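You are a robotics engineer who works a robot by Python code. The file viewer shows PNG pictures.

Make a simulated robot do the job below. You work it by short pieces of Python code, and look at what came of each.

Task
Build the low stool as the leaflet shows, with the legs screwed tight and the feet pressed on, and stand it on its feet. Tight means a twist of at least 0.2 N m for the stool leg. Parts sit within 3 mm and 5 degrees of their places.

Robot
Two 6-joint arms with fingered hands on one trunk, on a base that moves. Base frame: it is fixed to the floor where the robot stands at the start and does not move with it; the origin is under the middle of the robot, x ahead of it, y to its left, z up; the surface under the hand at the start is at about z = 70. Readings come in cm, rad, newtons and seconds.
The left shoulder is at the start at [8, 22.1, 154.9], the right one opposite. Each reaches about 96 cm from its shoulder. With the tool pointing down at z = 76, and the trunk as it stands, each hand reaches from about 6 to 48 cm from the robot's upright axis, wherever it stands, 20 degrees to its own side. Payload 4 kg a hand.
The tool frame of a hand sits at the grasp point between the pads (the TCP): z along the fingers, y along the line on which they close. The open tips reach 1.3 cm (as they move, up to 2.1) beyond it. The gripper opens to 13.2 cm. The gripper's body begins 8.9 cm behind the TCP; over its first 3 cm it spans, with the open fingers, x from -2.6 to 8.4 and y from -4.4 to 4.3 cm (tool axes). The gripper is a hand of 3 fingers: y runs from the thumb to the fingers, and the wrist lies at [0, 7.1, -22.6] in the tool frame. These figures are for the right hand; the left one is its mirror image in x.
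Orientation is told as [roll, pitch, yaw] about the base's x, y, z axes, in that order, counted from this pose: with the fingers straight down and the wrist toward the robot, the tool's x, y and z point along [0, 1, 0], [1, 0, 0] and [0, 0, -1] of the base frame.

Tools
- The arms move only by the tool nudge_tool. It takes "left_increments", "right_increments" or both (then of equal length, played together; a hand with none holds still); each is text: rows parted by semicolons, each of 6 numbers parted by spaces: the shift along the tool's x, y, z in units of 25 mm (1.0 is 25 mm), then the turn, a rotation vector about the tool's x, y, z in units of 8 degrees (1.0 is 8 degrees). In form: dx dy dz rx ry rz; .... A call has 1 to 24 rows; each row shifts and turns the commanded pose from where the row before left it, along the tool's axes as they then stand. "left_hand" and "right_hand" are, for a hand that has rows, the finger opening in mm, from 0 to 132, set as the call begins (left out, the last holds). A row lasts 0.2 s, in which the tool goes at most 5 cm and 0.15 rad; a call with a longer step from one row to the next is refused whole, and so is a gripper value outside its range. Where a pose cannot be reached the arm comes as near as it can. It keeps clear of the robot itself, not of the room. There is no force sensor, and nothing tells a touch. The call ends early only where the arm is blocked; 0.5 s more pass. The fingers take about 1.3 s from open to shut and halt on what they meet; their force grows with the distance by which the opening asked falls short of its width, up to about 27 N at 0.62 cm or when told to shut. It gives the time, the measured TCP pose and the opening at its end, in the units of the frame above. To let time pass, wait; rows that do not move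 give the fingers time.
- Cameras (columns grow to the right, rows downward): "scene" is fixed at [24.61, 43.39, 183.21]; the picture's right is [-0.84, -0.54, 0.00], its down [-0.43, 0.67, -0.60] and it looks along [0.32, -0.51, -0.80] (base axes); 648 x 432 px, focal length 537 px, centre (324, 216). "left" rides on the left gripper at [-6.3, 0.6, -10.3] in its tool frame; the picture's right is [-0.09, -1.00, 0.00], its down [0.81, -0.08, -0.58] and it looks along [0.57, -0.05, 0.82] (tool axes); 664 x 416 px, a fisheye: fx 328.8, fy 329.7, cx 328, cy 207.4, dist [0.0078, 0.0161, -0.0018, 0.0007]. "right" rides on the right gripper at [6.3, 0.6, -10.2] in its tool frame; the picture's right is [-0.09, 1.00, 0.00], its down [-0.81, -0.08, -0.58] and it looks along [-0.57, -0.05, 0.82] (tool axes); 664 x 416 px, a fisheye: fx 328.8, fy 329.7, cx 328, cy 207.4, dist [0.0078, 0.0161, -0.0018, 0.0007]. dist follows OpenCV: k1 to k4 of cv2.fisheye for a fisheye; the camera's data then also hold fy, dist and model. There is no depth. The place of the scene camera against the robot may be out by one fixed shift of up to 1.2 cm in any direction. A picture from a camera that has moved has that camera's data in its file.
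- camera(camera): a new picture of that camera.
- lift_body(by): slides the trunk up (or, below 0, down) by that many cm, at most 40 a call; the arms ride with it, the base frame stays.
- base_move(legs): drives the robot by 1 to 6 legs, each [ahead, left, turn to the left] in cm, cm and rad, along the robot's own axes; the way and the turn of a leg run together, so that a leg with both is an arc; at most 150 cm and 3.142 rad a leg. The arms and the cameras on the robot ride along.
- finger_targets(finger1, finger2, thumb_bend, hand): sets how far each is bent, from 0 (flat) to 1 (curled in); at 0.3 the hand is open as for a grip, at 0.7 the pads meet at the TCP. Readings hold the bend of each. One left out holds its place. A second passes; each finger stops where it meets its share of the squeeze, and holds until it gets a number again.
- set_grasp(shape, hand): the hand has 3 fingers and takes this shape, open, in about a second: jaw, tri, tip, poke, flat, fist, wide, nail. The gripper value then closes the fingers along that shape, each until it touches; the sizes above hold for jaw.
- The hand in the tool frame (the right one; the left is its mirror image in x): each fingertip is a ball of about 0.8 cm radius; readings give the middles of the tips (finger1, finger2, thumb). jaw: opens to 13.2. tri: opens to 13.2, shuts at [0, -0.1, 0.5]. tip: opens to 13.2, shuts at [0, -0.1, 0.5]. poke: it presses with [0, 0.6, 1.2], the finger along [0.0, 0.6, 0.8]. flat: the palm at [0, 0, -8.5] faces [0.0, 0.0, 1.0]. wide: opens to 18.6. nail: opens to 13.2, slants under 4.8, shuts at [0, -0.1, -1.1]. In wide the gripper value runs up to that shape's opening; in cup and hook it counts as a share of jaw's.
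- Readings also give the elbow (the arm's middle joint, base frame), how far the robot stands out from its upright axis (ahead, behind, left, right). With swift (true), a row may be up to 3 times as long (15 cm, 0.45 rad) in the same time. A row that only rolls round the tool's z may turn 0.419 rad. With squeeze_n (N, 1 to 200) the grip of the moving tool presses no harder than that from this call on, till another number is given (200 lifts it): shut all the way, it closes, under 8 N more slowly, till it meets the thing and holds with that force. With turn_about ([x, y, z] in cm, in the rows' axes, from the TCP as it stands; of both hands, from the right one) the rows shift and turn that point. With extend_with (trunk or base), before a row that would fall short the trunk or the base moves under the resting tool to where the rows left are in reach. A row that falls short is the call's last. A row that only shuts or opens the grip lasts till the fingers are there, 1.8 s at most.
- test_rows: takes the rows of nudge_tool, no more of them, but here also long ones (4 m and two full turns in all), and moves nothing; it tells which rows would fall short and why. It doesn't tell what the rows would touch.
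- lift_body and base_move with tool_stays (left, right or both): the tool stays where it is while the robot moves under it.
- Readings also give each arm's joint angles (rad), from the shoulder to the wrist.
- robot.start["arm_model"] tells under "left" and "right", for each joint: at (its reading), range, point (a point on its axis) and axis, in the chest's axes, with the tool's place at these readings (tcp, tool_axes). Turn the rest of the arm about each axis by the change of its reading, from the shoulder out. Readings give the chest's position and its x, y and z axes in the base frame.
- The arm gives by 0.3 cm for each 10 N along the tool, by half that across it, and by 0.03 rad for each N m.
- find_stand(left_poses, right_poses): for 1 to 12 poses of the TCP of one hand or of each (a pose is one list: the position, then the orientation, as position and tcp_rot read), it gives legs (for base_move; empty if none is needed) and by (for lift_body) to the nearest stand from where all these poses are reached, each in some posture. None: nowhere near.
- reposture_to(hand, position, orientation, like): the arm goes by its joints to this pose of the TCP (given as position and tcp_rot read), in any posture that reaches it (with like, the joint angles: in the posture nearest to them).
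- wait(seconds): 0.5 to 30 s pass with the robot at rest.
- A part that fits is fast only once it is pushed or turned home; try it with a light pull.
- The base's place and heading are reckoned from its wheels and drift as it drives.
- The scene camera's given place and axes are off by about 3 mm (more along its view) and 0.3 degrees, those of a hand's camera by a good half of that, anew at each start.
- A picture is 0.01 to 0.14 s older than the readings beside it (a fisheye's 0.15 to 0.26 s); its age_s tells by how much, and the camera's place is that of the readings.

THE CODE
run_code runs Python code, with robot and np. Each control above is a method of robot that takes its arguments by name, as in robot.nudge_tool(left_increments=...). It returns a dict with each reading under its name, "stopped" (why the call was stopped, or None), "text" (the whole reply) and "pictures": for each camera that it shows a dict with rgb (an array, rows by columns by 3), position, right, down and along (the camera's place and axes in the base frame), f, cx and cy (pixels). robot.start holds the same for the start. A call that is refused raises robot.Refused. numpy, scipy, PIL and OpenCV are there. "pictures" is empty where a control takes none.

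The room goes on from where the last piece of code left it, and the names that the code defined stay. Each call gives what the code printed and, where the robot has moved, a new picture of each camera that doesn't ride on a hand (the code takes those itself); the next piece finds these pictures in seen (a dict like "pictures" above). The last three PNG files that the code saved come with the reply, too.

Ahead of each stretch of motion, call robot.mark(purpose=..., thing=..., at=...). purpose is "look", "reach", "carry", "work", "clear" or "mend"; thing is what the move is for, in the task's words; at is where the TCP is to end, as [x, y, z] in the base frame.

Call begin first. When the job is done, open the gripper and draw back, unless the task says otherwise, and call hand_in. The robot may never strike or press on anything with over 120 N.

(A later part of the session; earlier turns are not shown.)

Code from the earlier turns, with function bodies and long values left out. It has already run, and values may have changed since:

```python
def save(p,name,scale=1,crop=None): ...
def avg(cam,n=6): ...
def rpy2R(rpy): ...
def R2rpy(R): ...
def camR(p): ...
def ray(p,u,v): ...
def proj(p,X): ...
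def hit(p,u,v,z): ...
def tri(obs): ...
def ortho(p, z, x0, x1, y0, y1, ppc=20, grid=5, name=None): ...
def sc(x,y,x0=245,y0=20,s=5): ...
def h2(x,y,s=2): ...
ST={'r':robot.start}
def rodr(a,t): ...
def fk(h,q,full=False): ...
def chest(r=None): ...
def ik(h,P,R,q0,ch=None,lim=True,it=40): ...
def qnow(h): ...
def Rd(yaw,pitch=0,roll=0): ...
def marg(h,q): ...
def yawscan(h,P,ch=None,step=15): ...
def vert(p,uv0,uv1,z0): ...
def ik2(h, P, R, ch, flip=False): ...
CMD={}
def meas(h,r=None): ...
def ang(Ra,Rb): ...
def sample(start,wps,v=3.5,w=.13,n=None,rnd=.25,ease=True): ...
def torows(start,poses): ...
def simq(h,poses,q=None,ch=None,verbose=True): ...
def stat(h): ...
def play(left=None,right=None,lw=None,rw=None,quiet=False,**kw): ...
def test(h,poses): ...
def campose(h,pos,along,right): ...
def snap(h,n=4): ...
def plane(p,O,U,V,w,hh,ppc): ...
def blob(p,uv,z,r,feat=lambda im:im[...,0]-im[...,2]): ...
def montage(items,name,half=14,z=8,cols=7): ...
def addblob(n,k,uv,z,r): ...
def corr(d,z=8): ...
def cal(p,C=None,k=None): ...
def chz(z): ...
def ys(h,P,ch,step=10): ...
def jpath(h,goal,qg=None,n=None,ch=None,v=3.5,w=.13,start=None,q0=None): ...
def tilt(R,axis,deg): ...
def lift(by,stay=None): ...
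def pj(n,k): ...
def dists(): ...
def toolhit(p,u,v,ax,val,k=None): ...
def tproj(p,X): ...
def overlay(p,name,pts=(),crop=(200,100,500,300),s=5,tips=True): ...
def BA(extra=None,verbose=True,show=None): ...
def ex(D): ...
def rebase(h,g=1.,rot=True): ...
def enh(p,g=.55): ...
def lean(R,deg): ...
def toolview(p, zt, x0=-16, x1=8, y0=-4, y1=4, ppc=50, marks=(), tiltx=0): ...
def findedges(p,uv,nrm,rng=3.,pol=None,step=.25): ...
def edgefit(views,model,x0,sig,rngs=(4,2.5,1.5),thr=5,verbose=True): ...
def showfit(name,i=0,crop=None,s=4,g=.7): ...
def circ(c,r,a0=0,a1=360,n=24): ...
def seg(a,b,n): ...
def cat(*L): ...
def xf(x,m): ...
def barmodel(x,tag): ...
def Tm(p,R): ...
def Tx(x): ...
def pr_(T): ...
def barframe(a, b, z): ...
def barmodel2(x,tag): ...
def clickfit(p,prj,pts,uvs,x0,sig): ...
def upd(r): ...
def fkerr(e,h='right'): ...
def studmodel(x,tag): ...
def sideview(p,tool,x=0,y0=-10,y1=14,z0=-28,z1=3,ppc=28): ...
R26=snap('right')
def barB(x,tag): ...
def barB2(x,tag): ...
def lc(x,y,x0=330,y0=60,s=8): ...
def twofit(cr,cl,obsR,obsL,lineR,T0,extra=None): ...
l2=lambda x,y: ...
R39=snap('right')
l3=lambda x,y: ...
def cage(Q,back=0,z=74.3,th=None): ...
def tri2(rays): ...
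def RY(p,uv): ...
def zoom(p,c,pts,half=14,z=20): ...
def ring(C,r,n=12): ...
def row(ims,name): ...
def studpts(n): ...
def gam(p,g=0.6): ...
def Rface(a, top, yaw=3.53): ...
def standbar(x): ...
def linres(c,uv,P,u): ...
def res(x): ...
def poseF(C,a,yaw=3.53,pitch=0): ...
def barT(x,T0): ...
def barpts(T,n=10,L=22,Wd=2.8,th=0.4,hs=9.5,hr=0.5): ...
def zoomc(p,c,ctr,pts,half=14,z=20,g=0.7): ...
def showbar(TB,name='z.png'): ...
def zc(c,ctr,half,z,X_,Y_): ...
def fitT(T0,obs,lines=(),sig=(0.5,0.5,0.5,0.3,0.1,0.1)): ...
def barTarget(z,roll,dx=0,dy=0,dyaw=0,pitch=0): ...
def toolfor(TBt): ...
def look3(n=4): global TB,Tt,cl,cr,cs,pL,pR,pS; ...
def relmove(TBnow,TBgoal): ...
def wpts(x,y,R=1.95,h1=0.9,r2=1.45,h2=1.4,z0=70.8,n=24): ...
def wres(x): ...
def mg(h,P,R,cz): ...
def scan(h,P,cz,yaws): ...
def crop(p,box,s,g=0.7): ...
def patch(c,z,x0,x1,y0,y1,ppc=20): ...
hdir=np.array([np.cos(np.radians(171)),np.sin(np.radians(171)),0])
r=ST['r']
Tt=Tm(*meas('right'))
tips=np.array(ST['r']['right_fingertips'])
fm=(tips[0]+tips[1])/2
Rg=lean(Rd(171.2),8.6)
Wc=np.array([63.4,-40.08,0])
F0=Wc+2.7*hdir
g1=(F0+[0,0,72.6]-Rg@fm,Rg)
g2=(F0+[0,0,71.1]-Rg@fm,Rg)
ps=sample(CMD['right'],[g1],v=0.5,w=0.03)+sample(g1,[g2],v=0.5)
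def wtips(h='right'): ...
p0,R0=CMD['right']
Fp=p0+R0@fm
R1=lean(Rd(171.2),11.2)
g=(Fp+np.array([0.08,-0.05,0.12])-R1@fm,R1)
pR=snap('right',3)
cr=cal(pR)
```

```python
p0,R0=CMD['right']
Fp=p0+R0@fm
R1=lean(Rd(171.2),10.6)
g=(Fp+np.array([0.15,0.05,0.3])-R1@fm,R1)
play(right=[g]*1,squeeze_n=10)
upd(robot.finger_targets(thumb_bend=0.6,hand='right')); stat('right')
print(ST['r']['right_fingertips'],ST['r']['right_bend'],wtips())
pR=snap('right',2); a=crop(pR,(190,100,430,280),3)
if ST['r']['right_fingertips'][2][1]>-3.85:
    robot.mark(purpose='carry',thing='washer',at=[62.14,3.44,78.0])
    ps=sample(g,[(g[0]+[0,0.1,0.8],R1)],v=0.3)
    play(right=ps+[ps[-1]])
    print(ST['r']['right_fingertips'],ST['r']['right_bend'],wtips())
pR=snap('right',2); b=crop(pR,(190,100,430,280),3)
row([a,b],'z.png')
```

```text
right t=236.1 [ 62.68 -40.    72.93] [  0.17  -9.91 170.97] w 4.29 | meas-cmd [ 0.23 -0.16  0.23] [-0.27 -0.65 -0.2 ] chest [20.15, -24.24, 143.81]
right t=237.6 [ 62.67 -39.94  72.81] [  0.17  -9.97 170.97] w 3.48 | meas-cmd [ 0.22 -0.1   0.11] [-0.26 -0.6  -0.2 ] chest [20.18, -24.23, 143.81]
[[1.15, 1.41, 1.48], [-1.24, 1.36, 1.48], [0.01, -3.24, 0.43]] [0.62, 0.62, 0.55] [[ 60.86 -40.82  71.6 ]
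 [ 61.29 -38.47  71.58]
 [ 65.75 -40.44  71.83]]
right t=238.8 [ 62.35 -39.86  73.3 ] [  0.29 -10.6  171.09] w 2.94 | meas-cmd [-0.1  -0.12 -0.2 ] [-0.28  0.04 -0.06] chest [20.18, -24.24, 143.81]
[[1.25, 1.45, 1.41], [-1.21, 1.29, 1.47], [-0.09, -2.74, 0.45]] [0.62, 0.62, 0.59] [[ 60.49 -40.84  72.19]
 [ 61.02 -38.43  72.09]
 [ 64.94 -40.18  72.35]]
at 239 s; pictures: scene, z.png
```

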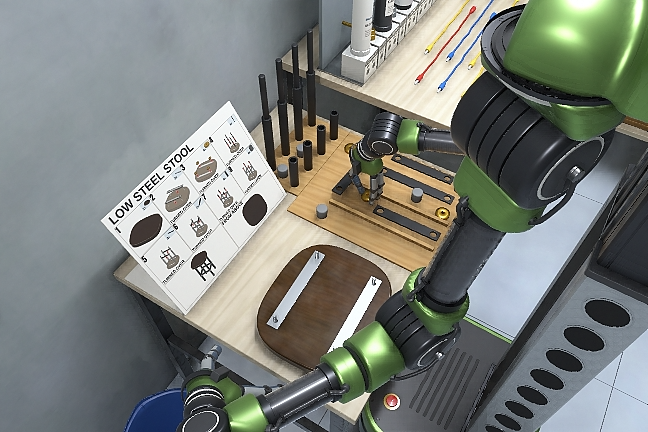

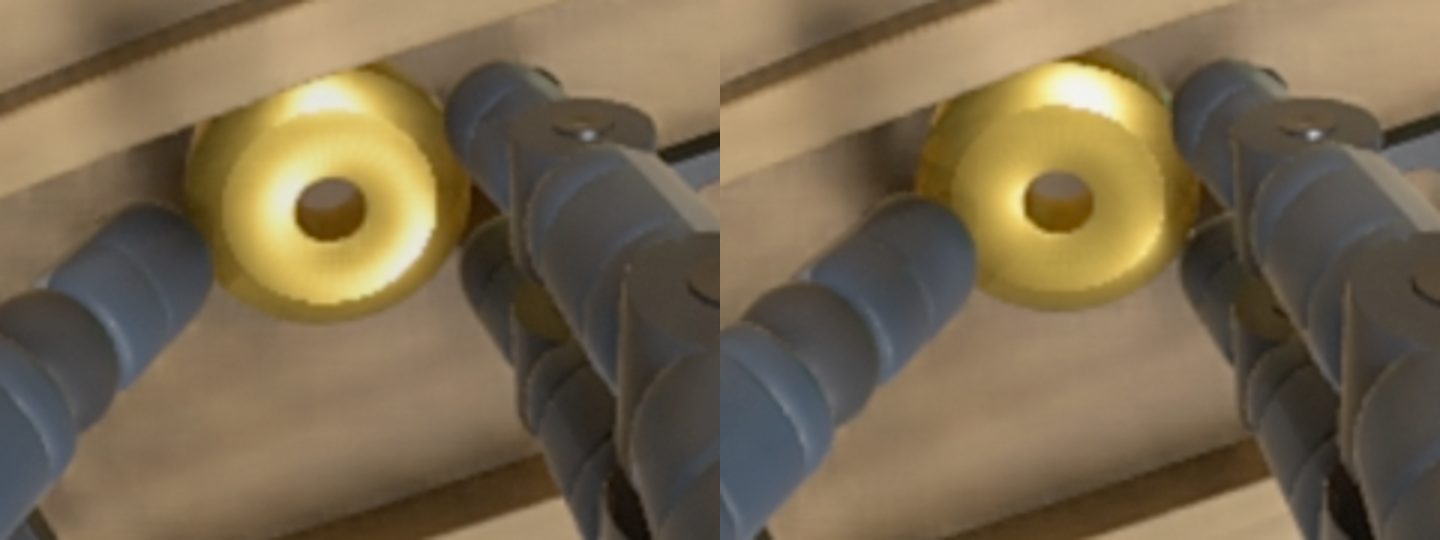

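```python
robot.mark(purpose='mend',thing='washer',at=[64.6,-39.4,72.95])
upd(robot.finger_targets(thumb_bend=0.535,hand='right'))
p0,R0=CMD['right']
ps=sample(CMD['right'],[(p0+[-0.1,0,-0.42],R0)],v=0.3)
ps+=sample(ps[-1],[(p0+[2.05,0.45,-0.42],R0)],v=0.5)
play(right=ps)
print(wtips())
p1=CMD['right'][0]
ps=sample(CMD['right'],[(p1+[-0.2,0,0.6],R0),(p1+[-0.6,0,2.6],lean(Rd(173),0))],v=0.9,w=0.08)
play(right=ps+[ps[-1]])
upd(robot.set_grasp(shape='nail',hand='right'))
c=CMD['right']
g=(np.array([64.0,-39.6,74.6]),lean(Rd(174),-17))
play(right=sample(c,[g],v=0.5,w=0.05)+[g]*2,rw=15,squeeze_n=20)
print(ST['r']['right_fingertips'])
upd(robot.finger_targets(thumb_bend=0.515,hand='right'))
print(ST['r']['right_fingertips'],ST['r']['right_bend'],wtips())
pR=snap('right',3); save(pR,'r.png',2); cr=cal(pR)
o=ortho(cr,71.7,58,71,-46,-33,ppc=50,grid=1,name='o.png')
pL=snap('left',6); save(gam(pL),'l.png',8,crop=(310,150,420,250))
```

```text
right t=242.2 [ 64.47 -39.42  72.94] [  0.34 -10.37 170.91] w 3.98 | meas-cmd [-0.03 -0.13 -0.14] [-0.37 -0.17 -0.22] chest [20.14, -24.23, 143.81]
[[ 62.71 -40.32  71.79]
 [ 63.14 -37.99  71.72]
 [ 68.13 -39.99  71.89]]
right t=243.7 [ 63.9  -39.49  75.45] [  0.29  -0.34 173.26] w 3.8 | meas-cmd [ 0.   -0.2  -0.23] [-0.24  0.38  0.26] chest [20.18, -24.24, 143.81]
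right t=247.2 [ 64.09 -39.79  74.45] [  0.23  16.84 173.89] w 1.33 | meas-cmd [ 0.09 -0.19 -0.15] [-0.2   0.18 -0.17] chest [20.16, -24.25, 143.81]
[[1.17, 1.31, -1.22], [-1.2, 1.29, -1.21], [0.03, -1.26, -1.37]]
[[1.23, 1.56, -1.1], [-1.18, 1.47, -1.09], [0.0, -3.98, 0.32]] [0.71, 0.71, 0.51] [[ 62.17 -40.82  75.06]
 [ 62.51 -38.43  75.06]
 [ 67.98 -40.21  75.3 ]]
at 249 s; pictures: scene, r.png, o.png, l.png
```

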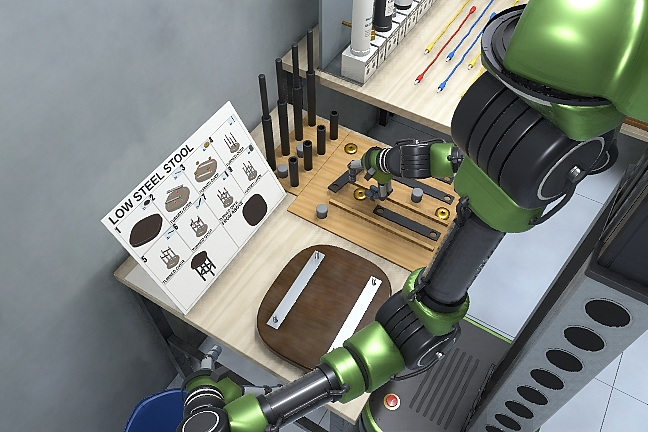

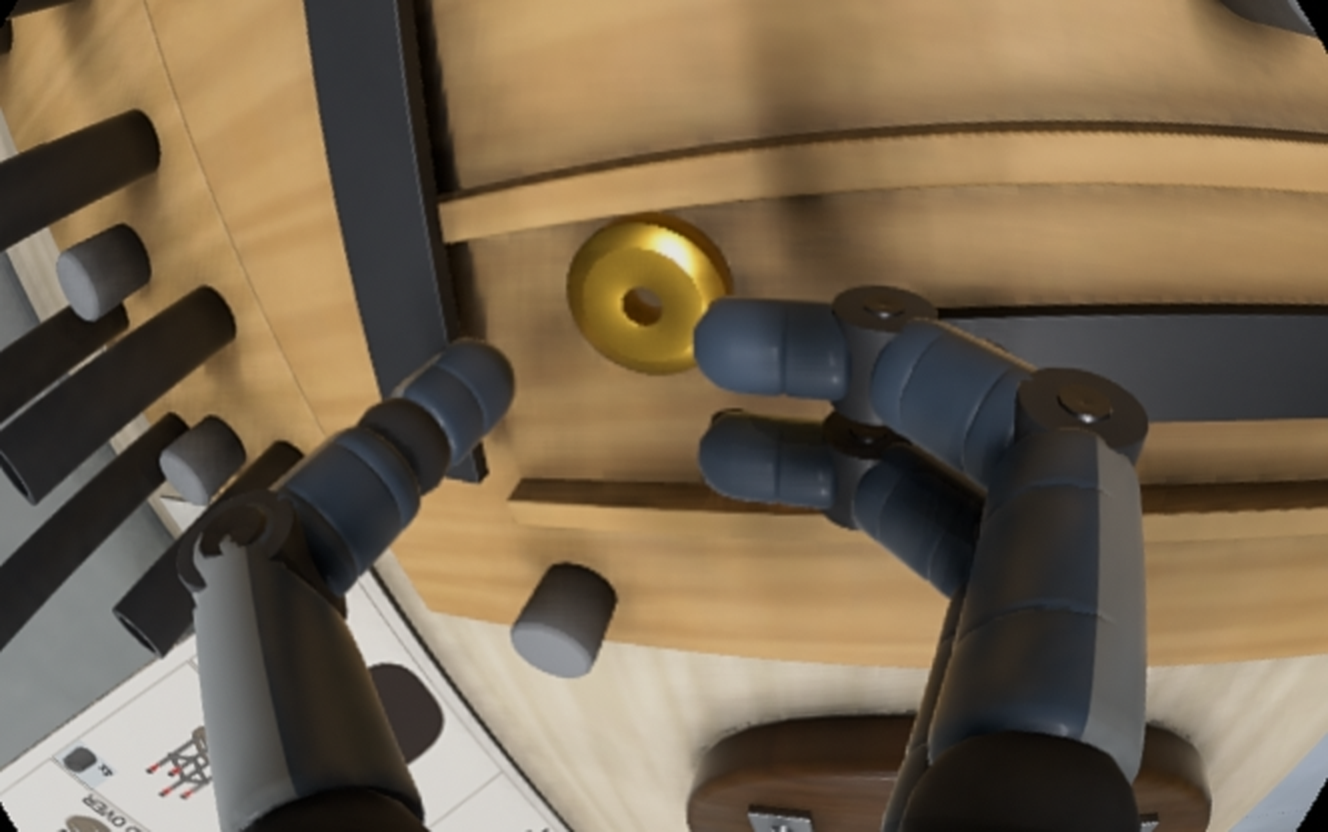

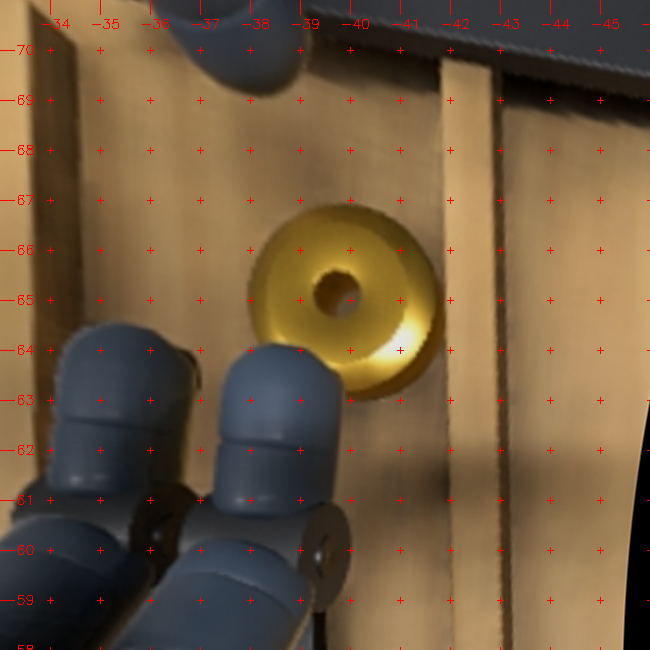

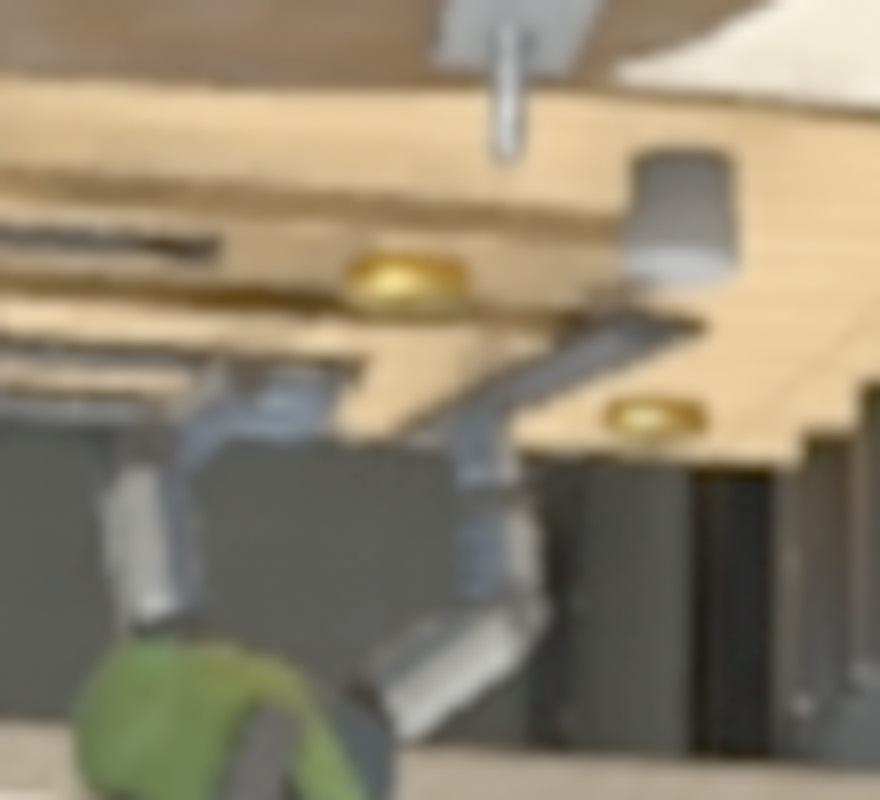

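```python
rebase('right')
tips=np.array(ST['r']['right_fingertips']); fm=(tips[0]+tips[1])/2; fm[0]=0
def hd(yaw): return np.array([np.cos(np.radians(yaw)),np.sin(np.radians(yaw)),0])
Rg=lean(Rd(174),-16)
Wc=np.array([65.13,-39.78,0])
F0=Wc+2.66*hd(174)
g1=(F0+[0,0,73.0]-Rg@fm,Rg); g2=(F0+[0,0,71.42]-Rg@fm,Rg)
robot.mark(purpose='reach',thing='washer',at=[float(v) for v in g2[0]])
ps=sample(CMD['right'],[g1],v=0.7,w=0.03)+sample(g1,[g2],v=0.5)
play(right=ps+[ps[-1]]*2,squeeze_n=10)
print(ST['r']['right_fingertips'],wtips())
pR=snap('right',3); save(pR,'r.png',2); cr=cal(pR)
o=ortho(cr,71.7,58,71,-46,-33,ppc=50,grid=1,name='o.png')
```

```text
right t=251.0 [ 64.12 -39.55  71.01] [  0.17  15.81 174.06] w 4.32 | meas-cmd [-0.11  0.14  0.22] [-0.15  0.2   0.02] chest [20.01, -24.39, 143.81]
[[1.23, 1.56, -1.1], [-1.24, 1.37, -1.13], [-0.01, -4.02, 0.35]] [[ 62.2  -40.58  71.65]
 [ 62.63 -38.15  71.72]
 [ 68.06 -39.95  71.77]]
at 251 s; pictures: scene, r.png, o.png
```

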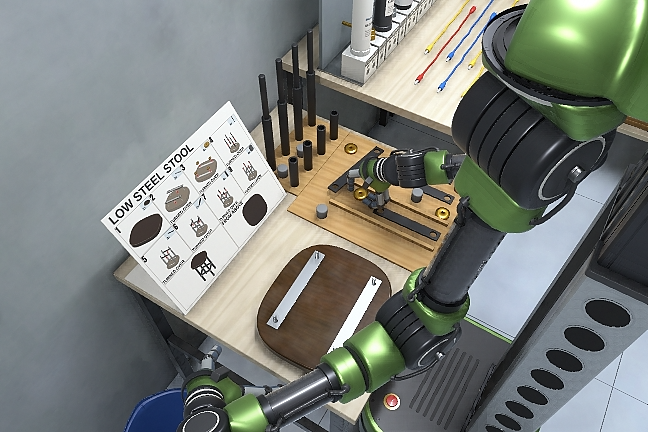

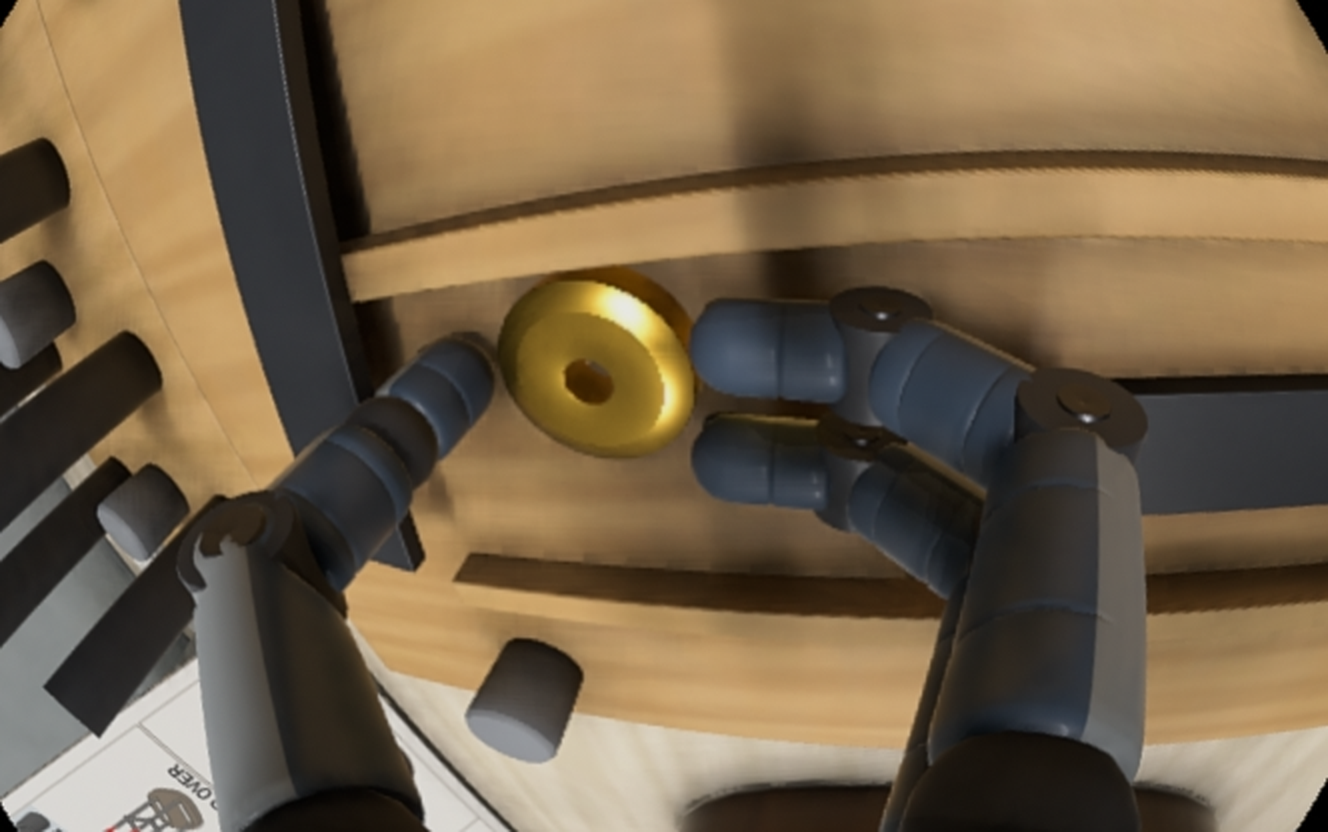

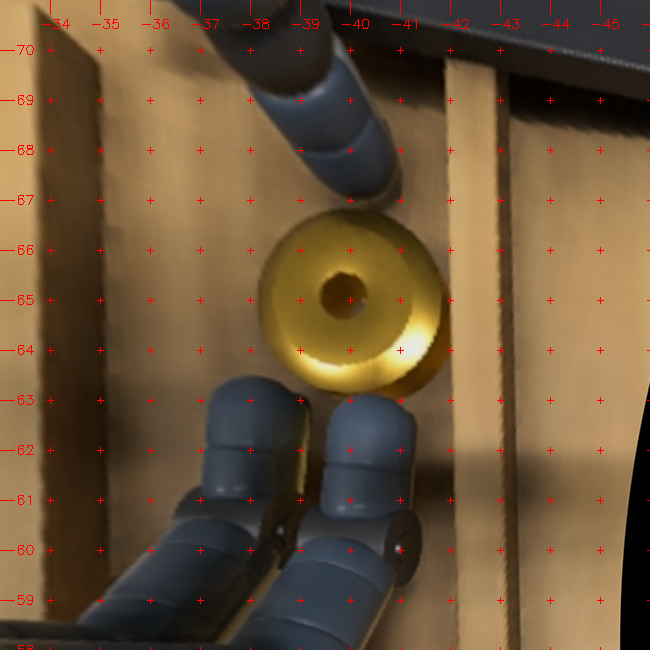

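```python
p0,R0=CMD['right']
g=(p0+np.array([0.15,-0.2,-0.05]),R0)
play(right=[g]*1)
upd(robot.finger_targets(thumb_bend=0.61,hand='right')); stat('right')
print(ST['r']['right_fingertips'],ST['r']['right_bend'],wtips())
pR=snap('right',2); a=crop(pR,(190,100,430,280),3)
if ST['r']['right_fingertips'][2][1]>-3.7:
    robot.mark(purpose='carry',thing='washer',at=[62.14,3.44,78.0])
    ps=sample(g,[(g[0]+[0,0.1,1.2],R0)],v=0.3)
    play(right=ps+[ps[-1]])
    print(ST['r']['right_fingertips'],ST['r']['right_bend'],wtips())
pR=snap('right',2); b=crop(pR,(190,100,430,280),3)
row([a,b],'z.png')
```

```text
right t=251.6 [ 64.17 -39.58  71.01] [  0.    15.58 173.89] w 4.37 | meas-cmd [-0.21  0.31  0.27] [ 0.04  0.41 -0.11] chest [19.9, -24.23, 143.85]
right t=252.4 [ 64.53 -39.82  71.11] [  0.06  16.5  174.01] w 3.92 | meas-cmd [0.15 0.07 0.37] [-0.11 -0.49 -0.01] chest [20.04, -24.19, 143.83]
[[1.22, 1.58, -1.07], [-1.2, 1.46, -1.15], [-0.04, -3.47, 0.52]] [0.71, 0.71, 0.55] [[ 62.59 -40.84  71.69]
 [ 62.94 -38.45  71.8 ]
 [ 67.99 -40.14  71.6 ]]
right t=254.0 [ 64.21 -39.82  71.96] [  0.11  16.21 174.06] w 3.18 | meas-cmd [-0.17 -0.03  0.02] [-0.13 -0.2   0.03] chest [20.08, -24.24, 143.83]
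[[1.22, 1.68, -0.98], [-1.2, 1.59, -0.97], [-0.03, -2.61, 0.55]] [0.7, 0.71, 0.61] [[ 62.21 -40.84  72.43]
 [ 62.55 -38.44  72.45]
 [ 66.86 -40.07  72.16]]
at 254 s; pictures: scene, z.png
```

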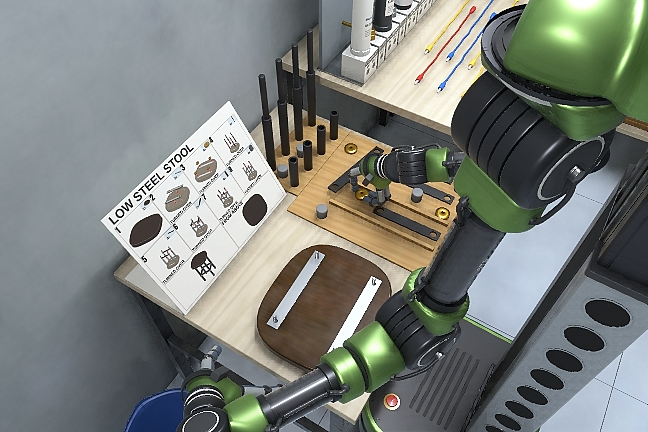

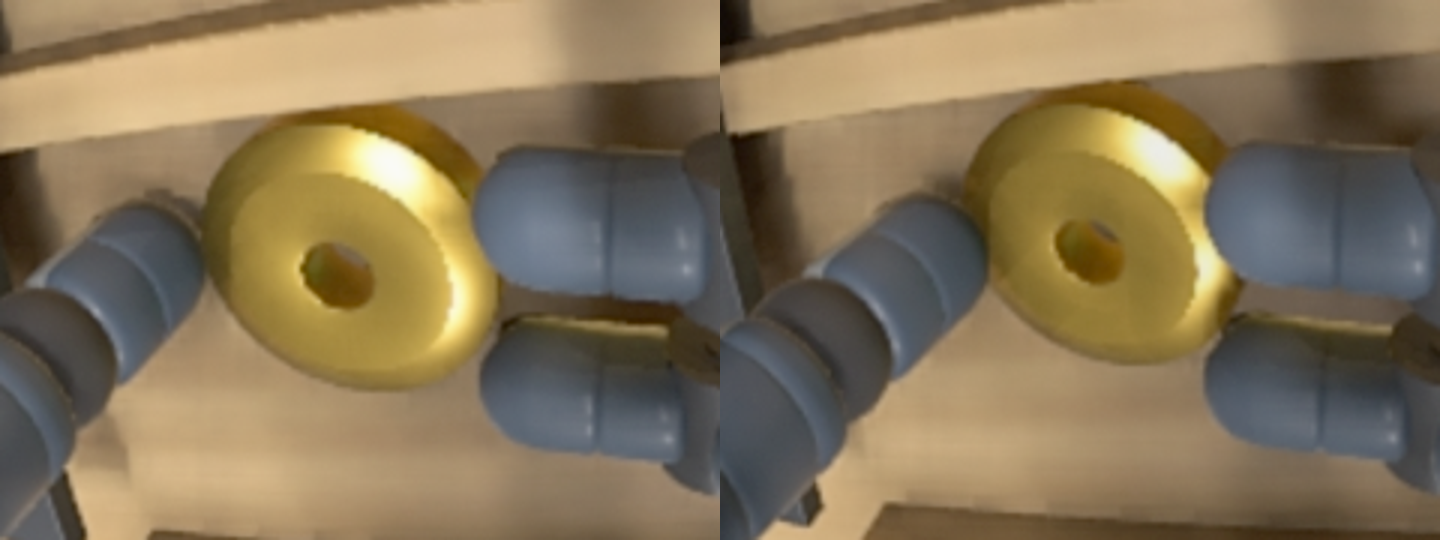

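```python
robot.mark(purpose='mend',thing='washer',at=[64.2,-39.7,71.0])
upd(robot.finger_targets(thumb_bend=0.52,hand='right'))
tips=np.array(ST['r']['right_fingertips']); print(tips); fm=(tips[0]+tips[1])/2; fm[0]=0
pR=snap('right',3); cr=cal(pR)
o=ortho(cr,71.7,58,71,-46,-33,ppc=50,grid=1,name='o.png')
def gap(h='right'):
    t=np.array(ST['r'][h+'_fingertips']); f=(t[0]+t[1])/2; return float(np.hypot(*(f-t[2])[1:]))
import cv2
def washer_fit(c,guess,z0=70.75,show=None):
    # centre from the dark hole in an ortho view of the top face
    ppc=50; xs=np.arange(-1.3,1.3,1/ppc); X_,Y_=np.meshgrid(xs+guess[0],xs+guess[1],indexing='ij')
    P=np.c_[X_.ravel(),Y_.ravel(),np.full(X_.size,z0+1.0)]
    uv=np.array(proj(c,P)); uv=uv.T if uv.shape[0]==2 else uv
    im=cv2.remap(np.asarray(c['rgb'],np.float32),uv[:,0].reshape(X_.shape).astype(np.float32),uv[:,1].reshape(X_.shape).astype(np.float32),cv2.INTER_LINEAR)
    g=im[...,1]; best=None
    rr=np.hypot(*np.meshgrid(np.arange(-40,41),np.arange(-40,41)))/ppc
    K=((rr>0.52)&(rr<0.68)).astype(np.float32); K/=K.sum(); K2=((rr>0.3)&(rr<0.45)).astype(np.float32); K2/=K2.sum()
    S=cv2.filter2D(np.log(g+10),-1,K-K2); S[:30]=-9;S[-30:]=-9;S[:,:30]=-9;S[:,-30:]=-9
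    i,j=np.unravel_index(S.argmax(),S.shape)
    return np.array([X_[i,j],Y_[i,j]]),float(S.max())
print(washer_fit(cr,(64.9,-39.9)),wtips())
```

```text
[[ 1.22  1.68 -0.98]
 [-1.2   1.59 -0.97]
 [-0.03 -3.9   0.34]]
(array([ 64.46, -39.92]), 0.7105297446250916) [[ 62.2  -40.85  72.39]
 [ 62.54 -38.46  72.4 ]
 [ 68.02 -40.22  72.66]]
at 255 s; pictures: scene, o.png
```

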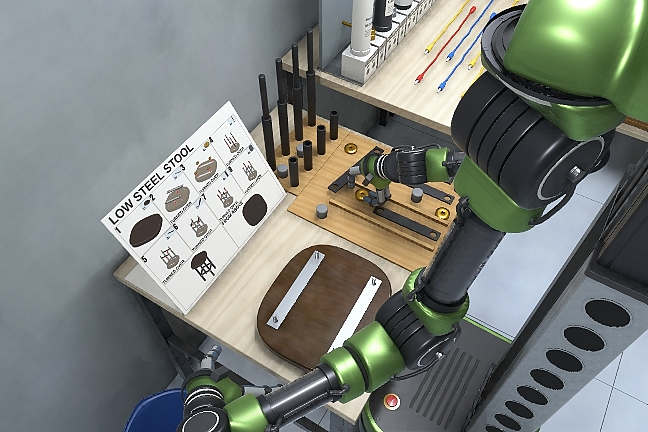

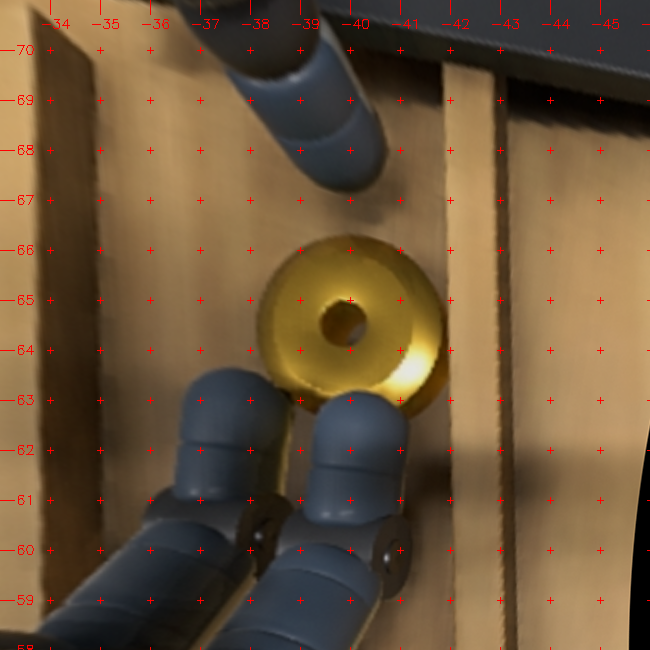

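```python
Rg=lean(Rd(174),-16.3)
Wc=np.array([64.5,-39.88,0])
off=meas('right')[0]-CMD['right'][0]; print(off)
F0=Wc+2.62*hd(174)
def at(Fp,R): return (np.array(Fp)-R@fm-off*[1,1,0],R)
ps=sample(CMD['right'],[at(F0+[0,0,72.0],Rg)],v=0.3)
ps+=sample(ps[-1],[at(F0+[0.7,0.08,71.85],Rg),at(F0+[1.15,0.15,71.52],Rg)],v=0.3)
play(right=ps+[ps[-1]]*1,squeeze_n=14)
print(ST['r']['right_fingertips'],wtips())
upd(robot.finger_targets(thumb_bend=0.61,hand='right')); stat('right')
print(ST['r']['right_fingertips'],ST['r']['right_bend'],wtips(),gap())
pR=snap('right',3); save(pR,'r.png',2); cr=cal(pR)
o=ortho(cr,71.7,58,71,-46,-33,ppc=50,grid=1,name='o.png')
```

```text
[-0.18 -0.05 -0.03]
right t=257.3 [ 64.98 -39.51  71.08] [ -0.11  16.16 174.52] w 4.48 | meas-cmd [-0.08  0.08  0.04] [0.12 0.13 0.55] chest [19.94, -24.38, 143.83]
[[1.16, 1.77, -1.0], [-1.16, 1.57, -1.12], [-0.03, -3.9, 0.34]] [[ 62.9  -40.48  71.55]
 [ 63.28 -38.18  71.72]
 [ 68.81 -39.85  71.84]]
right t=258.8 [ 65.33 -39.4   71.28] [ -0.11  16.96 174.52] w 3.42 | meas-cmd [0.27 0.19 0.24] [ 0.04 -0.67  0.56] chest [19.99, -24.38, 143.83]
[[1.25, 1.93, -0.9], [-1.15, 1.7, -1.02], [0.0, -2.53, 0.41]] [0.68, 0.7, 0.6] [[ 63.11 -40.44  71.58]
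 [ 63.52 -38.07  71.76]
 [ 67.86 -39.64  71.63]] 4.5558670963933965
at 259 s; pictures: scene, r.png, o.png
```

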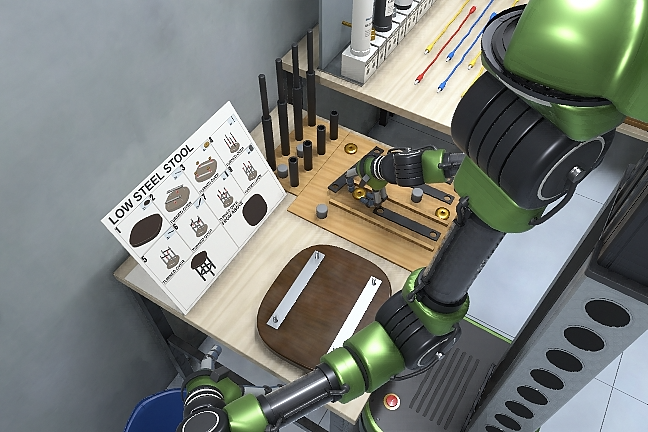

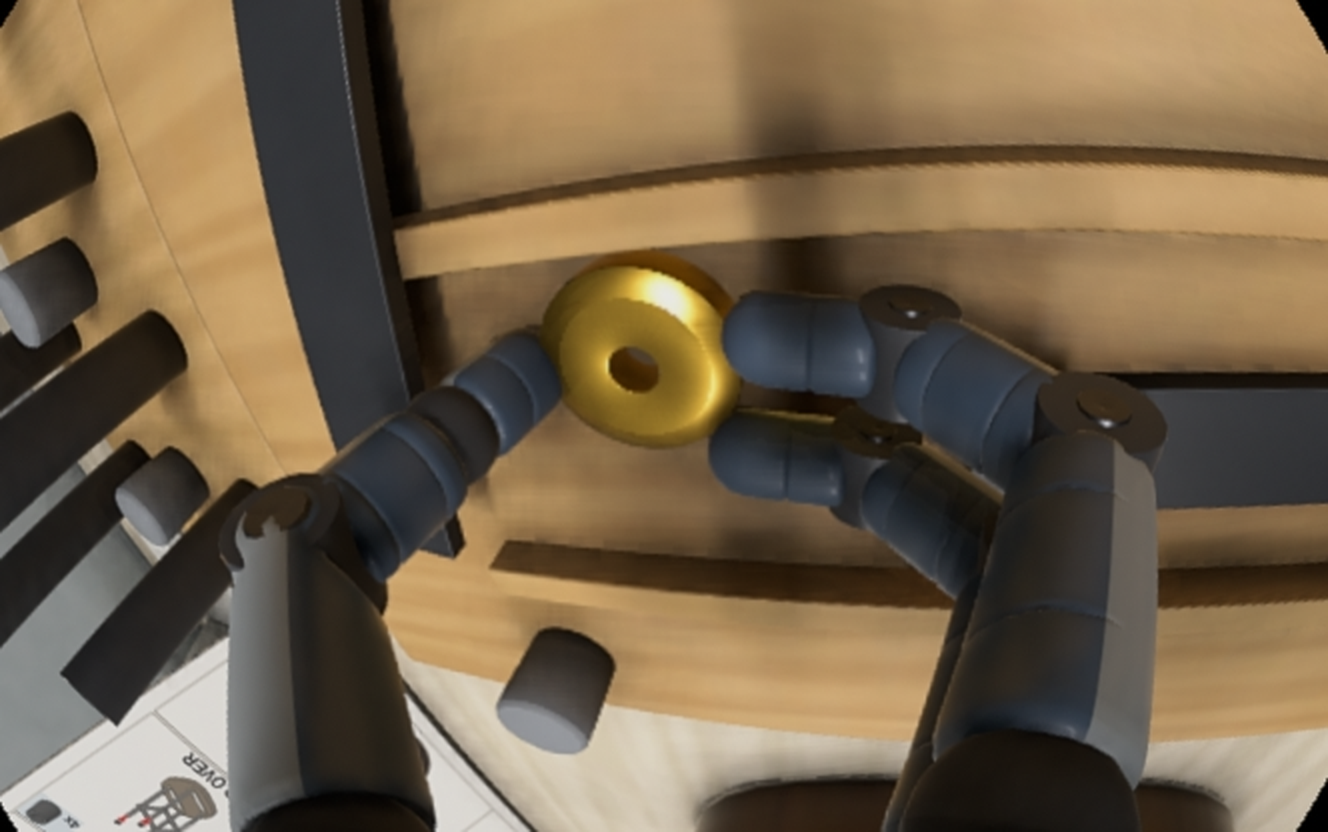

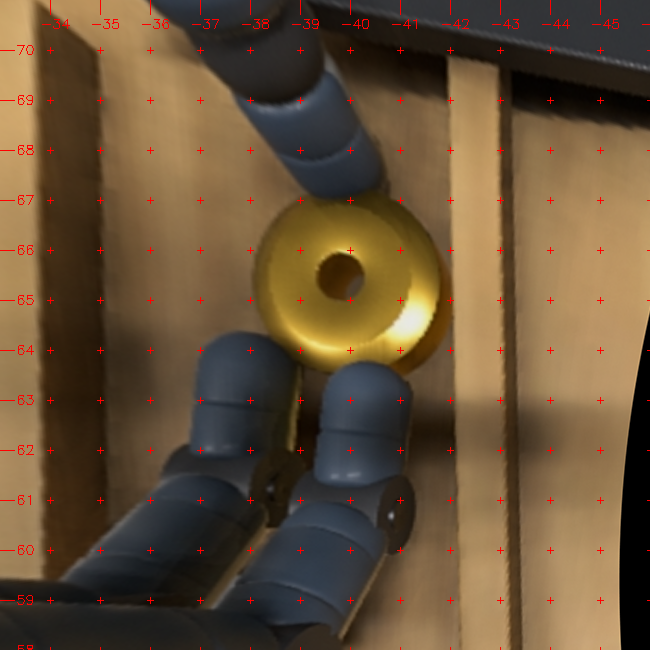

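```python
a=crop(pR,(210,100,450,280),3)
robot.mark(purpose='carry',thing='washer',at=[62.14,3.44,78.0])
g=CMD['right']
ps=sample(g,[(g[0]+[0.1,0.15,1.3],g[1])],v=0.3)
play(right=ps+[ps[-1]])
print(ST['r']['right_fingertips'],ST['r']['right_bend'],wtips(),gap())
pR=snap('right',2); b=crop(pR,(210,100,450,280),3)
row([a,b],'z.png')
pL=snap('left',6); save(gam(pL),'l.png',8,crop=(310,150,420,250))
```

```text
right t=260.9 [ 65.26 -39.49  72.33] [ -0.17  16.44 174.29] w 3.42 | meas-cmd [ 0.1  -0.05 -0.01] [ 0.15 -0.16  0.34] chest [20.03, -24.38, 143.81]
[[1.22, 1.81, -0.98], [-1.17, 1.63, -0.91], [0.04, -2.84, 0.4]] [0.7, 0.71, 0.59] [[ 63.14 -40.51  72.75]
 [ 63.56 -38.15  72.74]
 [ 68.08 -39.81  72.75]] 4.754221808035464
at 261 s; pictures: scene, z.png, l.png
```

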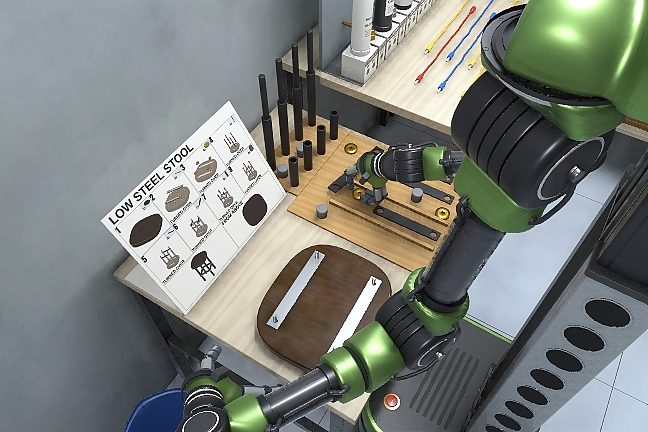

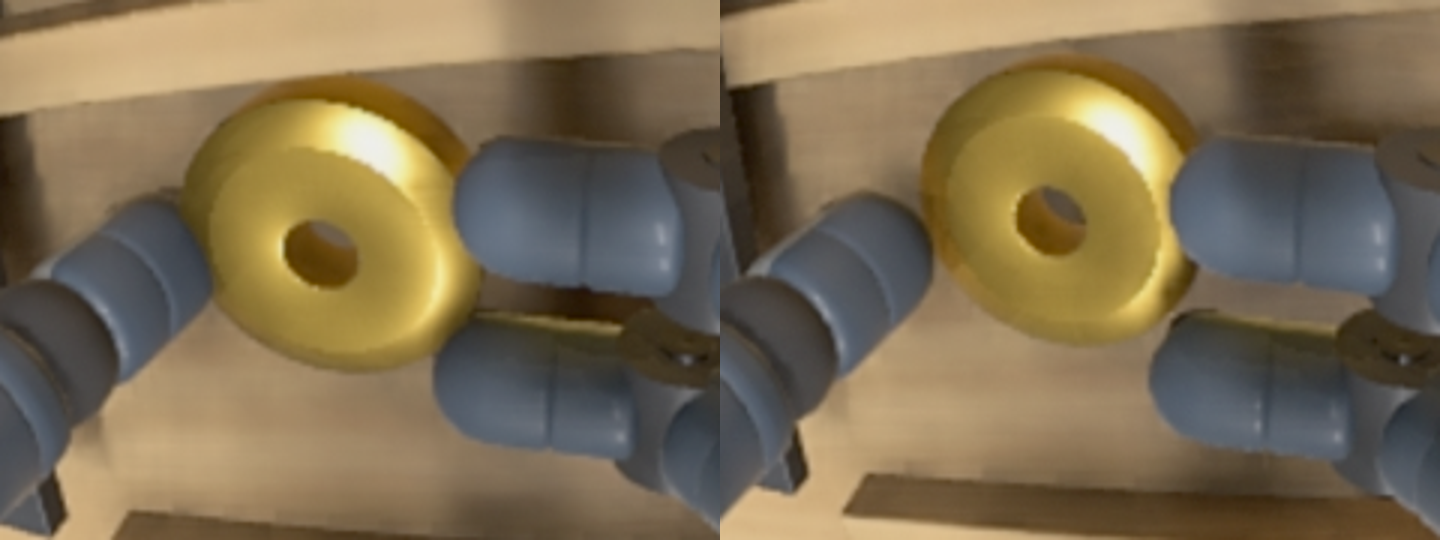

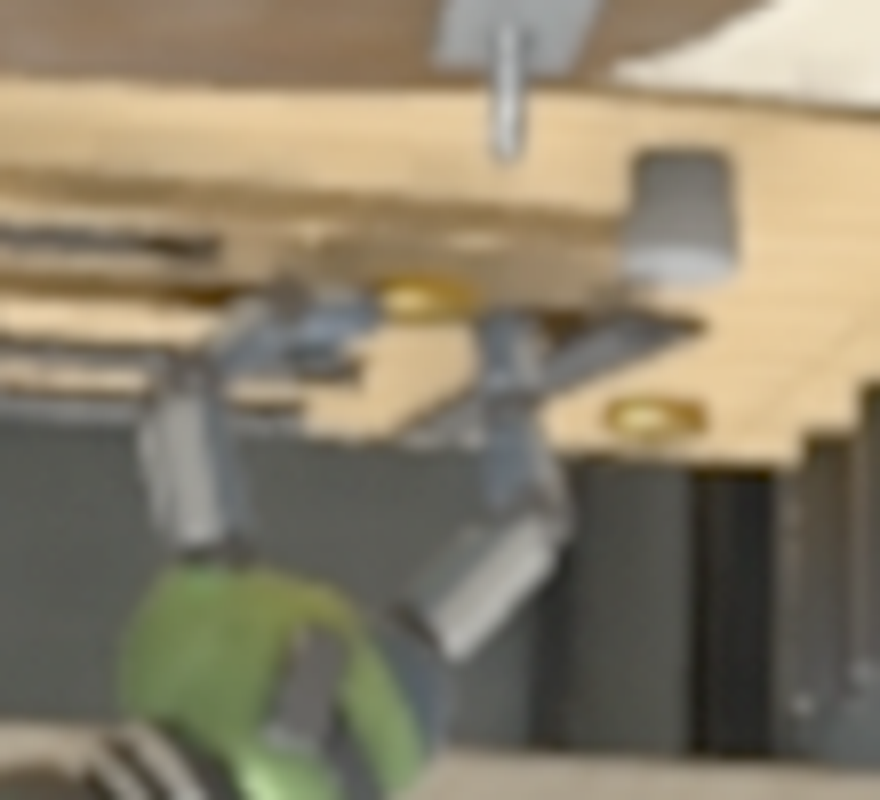

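```python
save(gam(R39),'r.png',2); save(gam(pR),'r2.png',2)
print(R39['tips'],R26['tips'])
```

```text
[[ 1.22 -0.66 -0.18]
 [-1.19 -0.75 -0.17]
 [-0.04 -1.41  0.39]] [[ 1.18 -0.04  0.18]
 [-1.24 -0.01  0.18]
 [-0.04 -0.02 -0.01]]
at 261 s; pictures: r.png, r2.png
```

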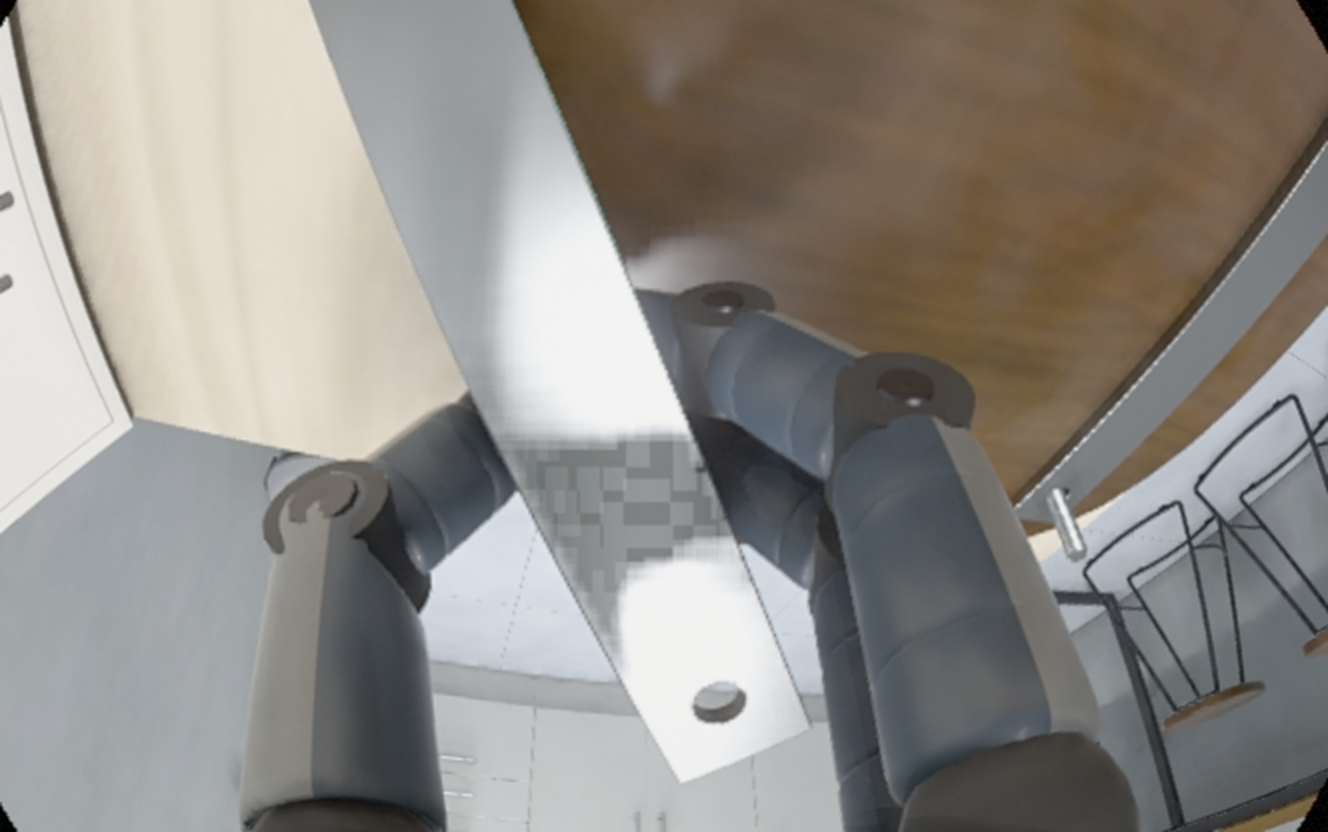

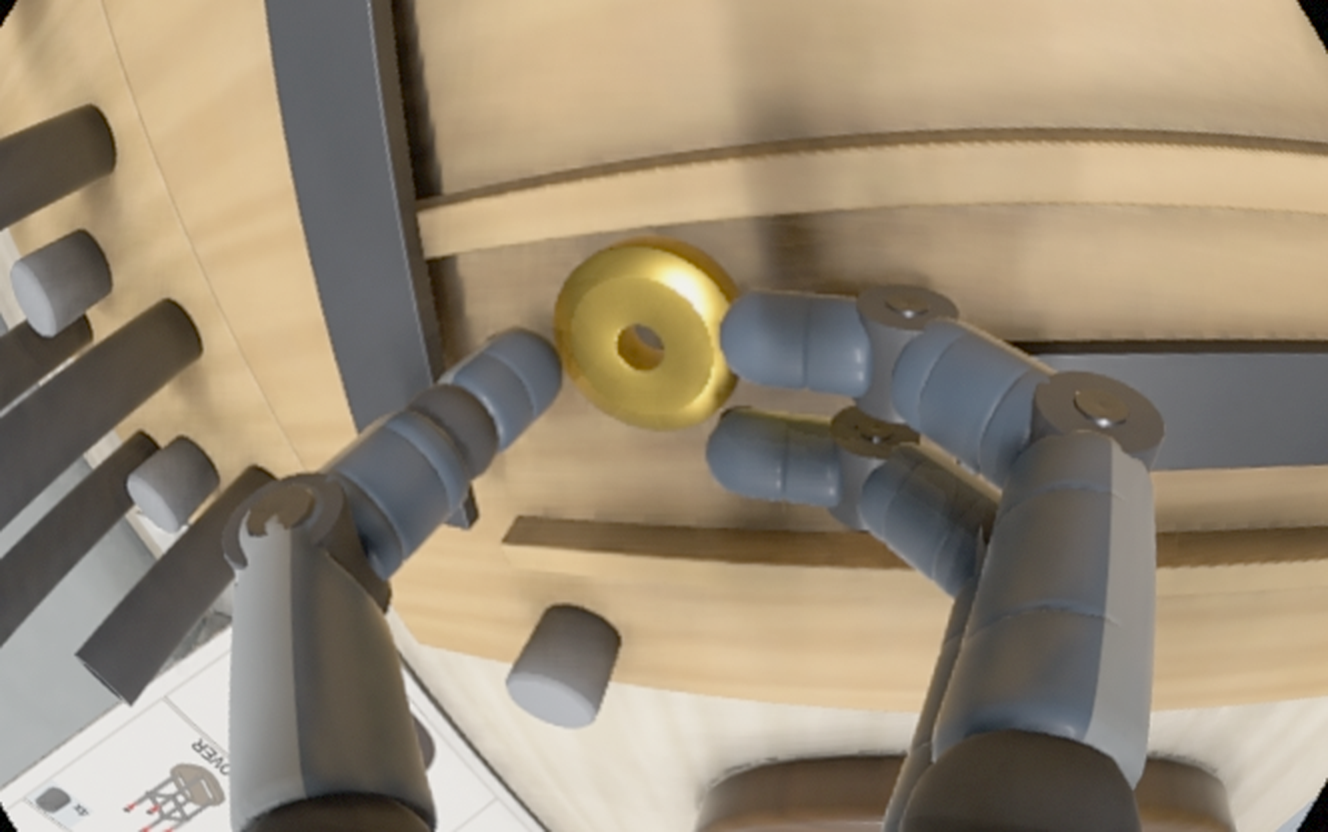

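```python
pR=snap('right',8); cr=cal(pR)
xy,sc=washer_fit(cr,(65.4,-39.8)); print(xy,sc)
W_=ring(np.r_[xy,70.75],1.88,24)+ring(np.r_[xy,71.51],1.88,24)+ring(np.r_[xy,71.74],1.4,24)+ring(np.r_[xy,71.74],0.48,8)
a=zoom(gam(pR,0.8),cr,[np.r_[xy,71.5]]+W_,60,8)
b=zoom(gam(pR,0.8),cr,[np.r_[xy,71.5]],60,8)
row([a,b],'z.png')
```

```text
[ 65.38 -39.68] 0.7102452516555786
at 261 s; pictures: z.png
```

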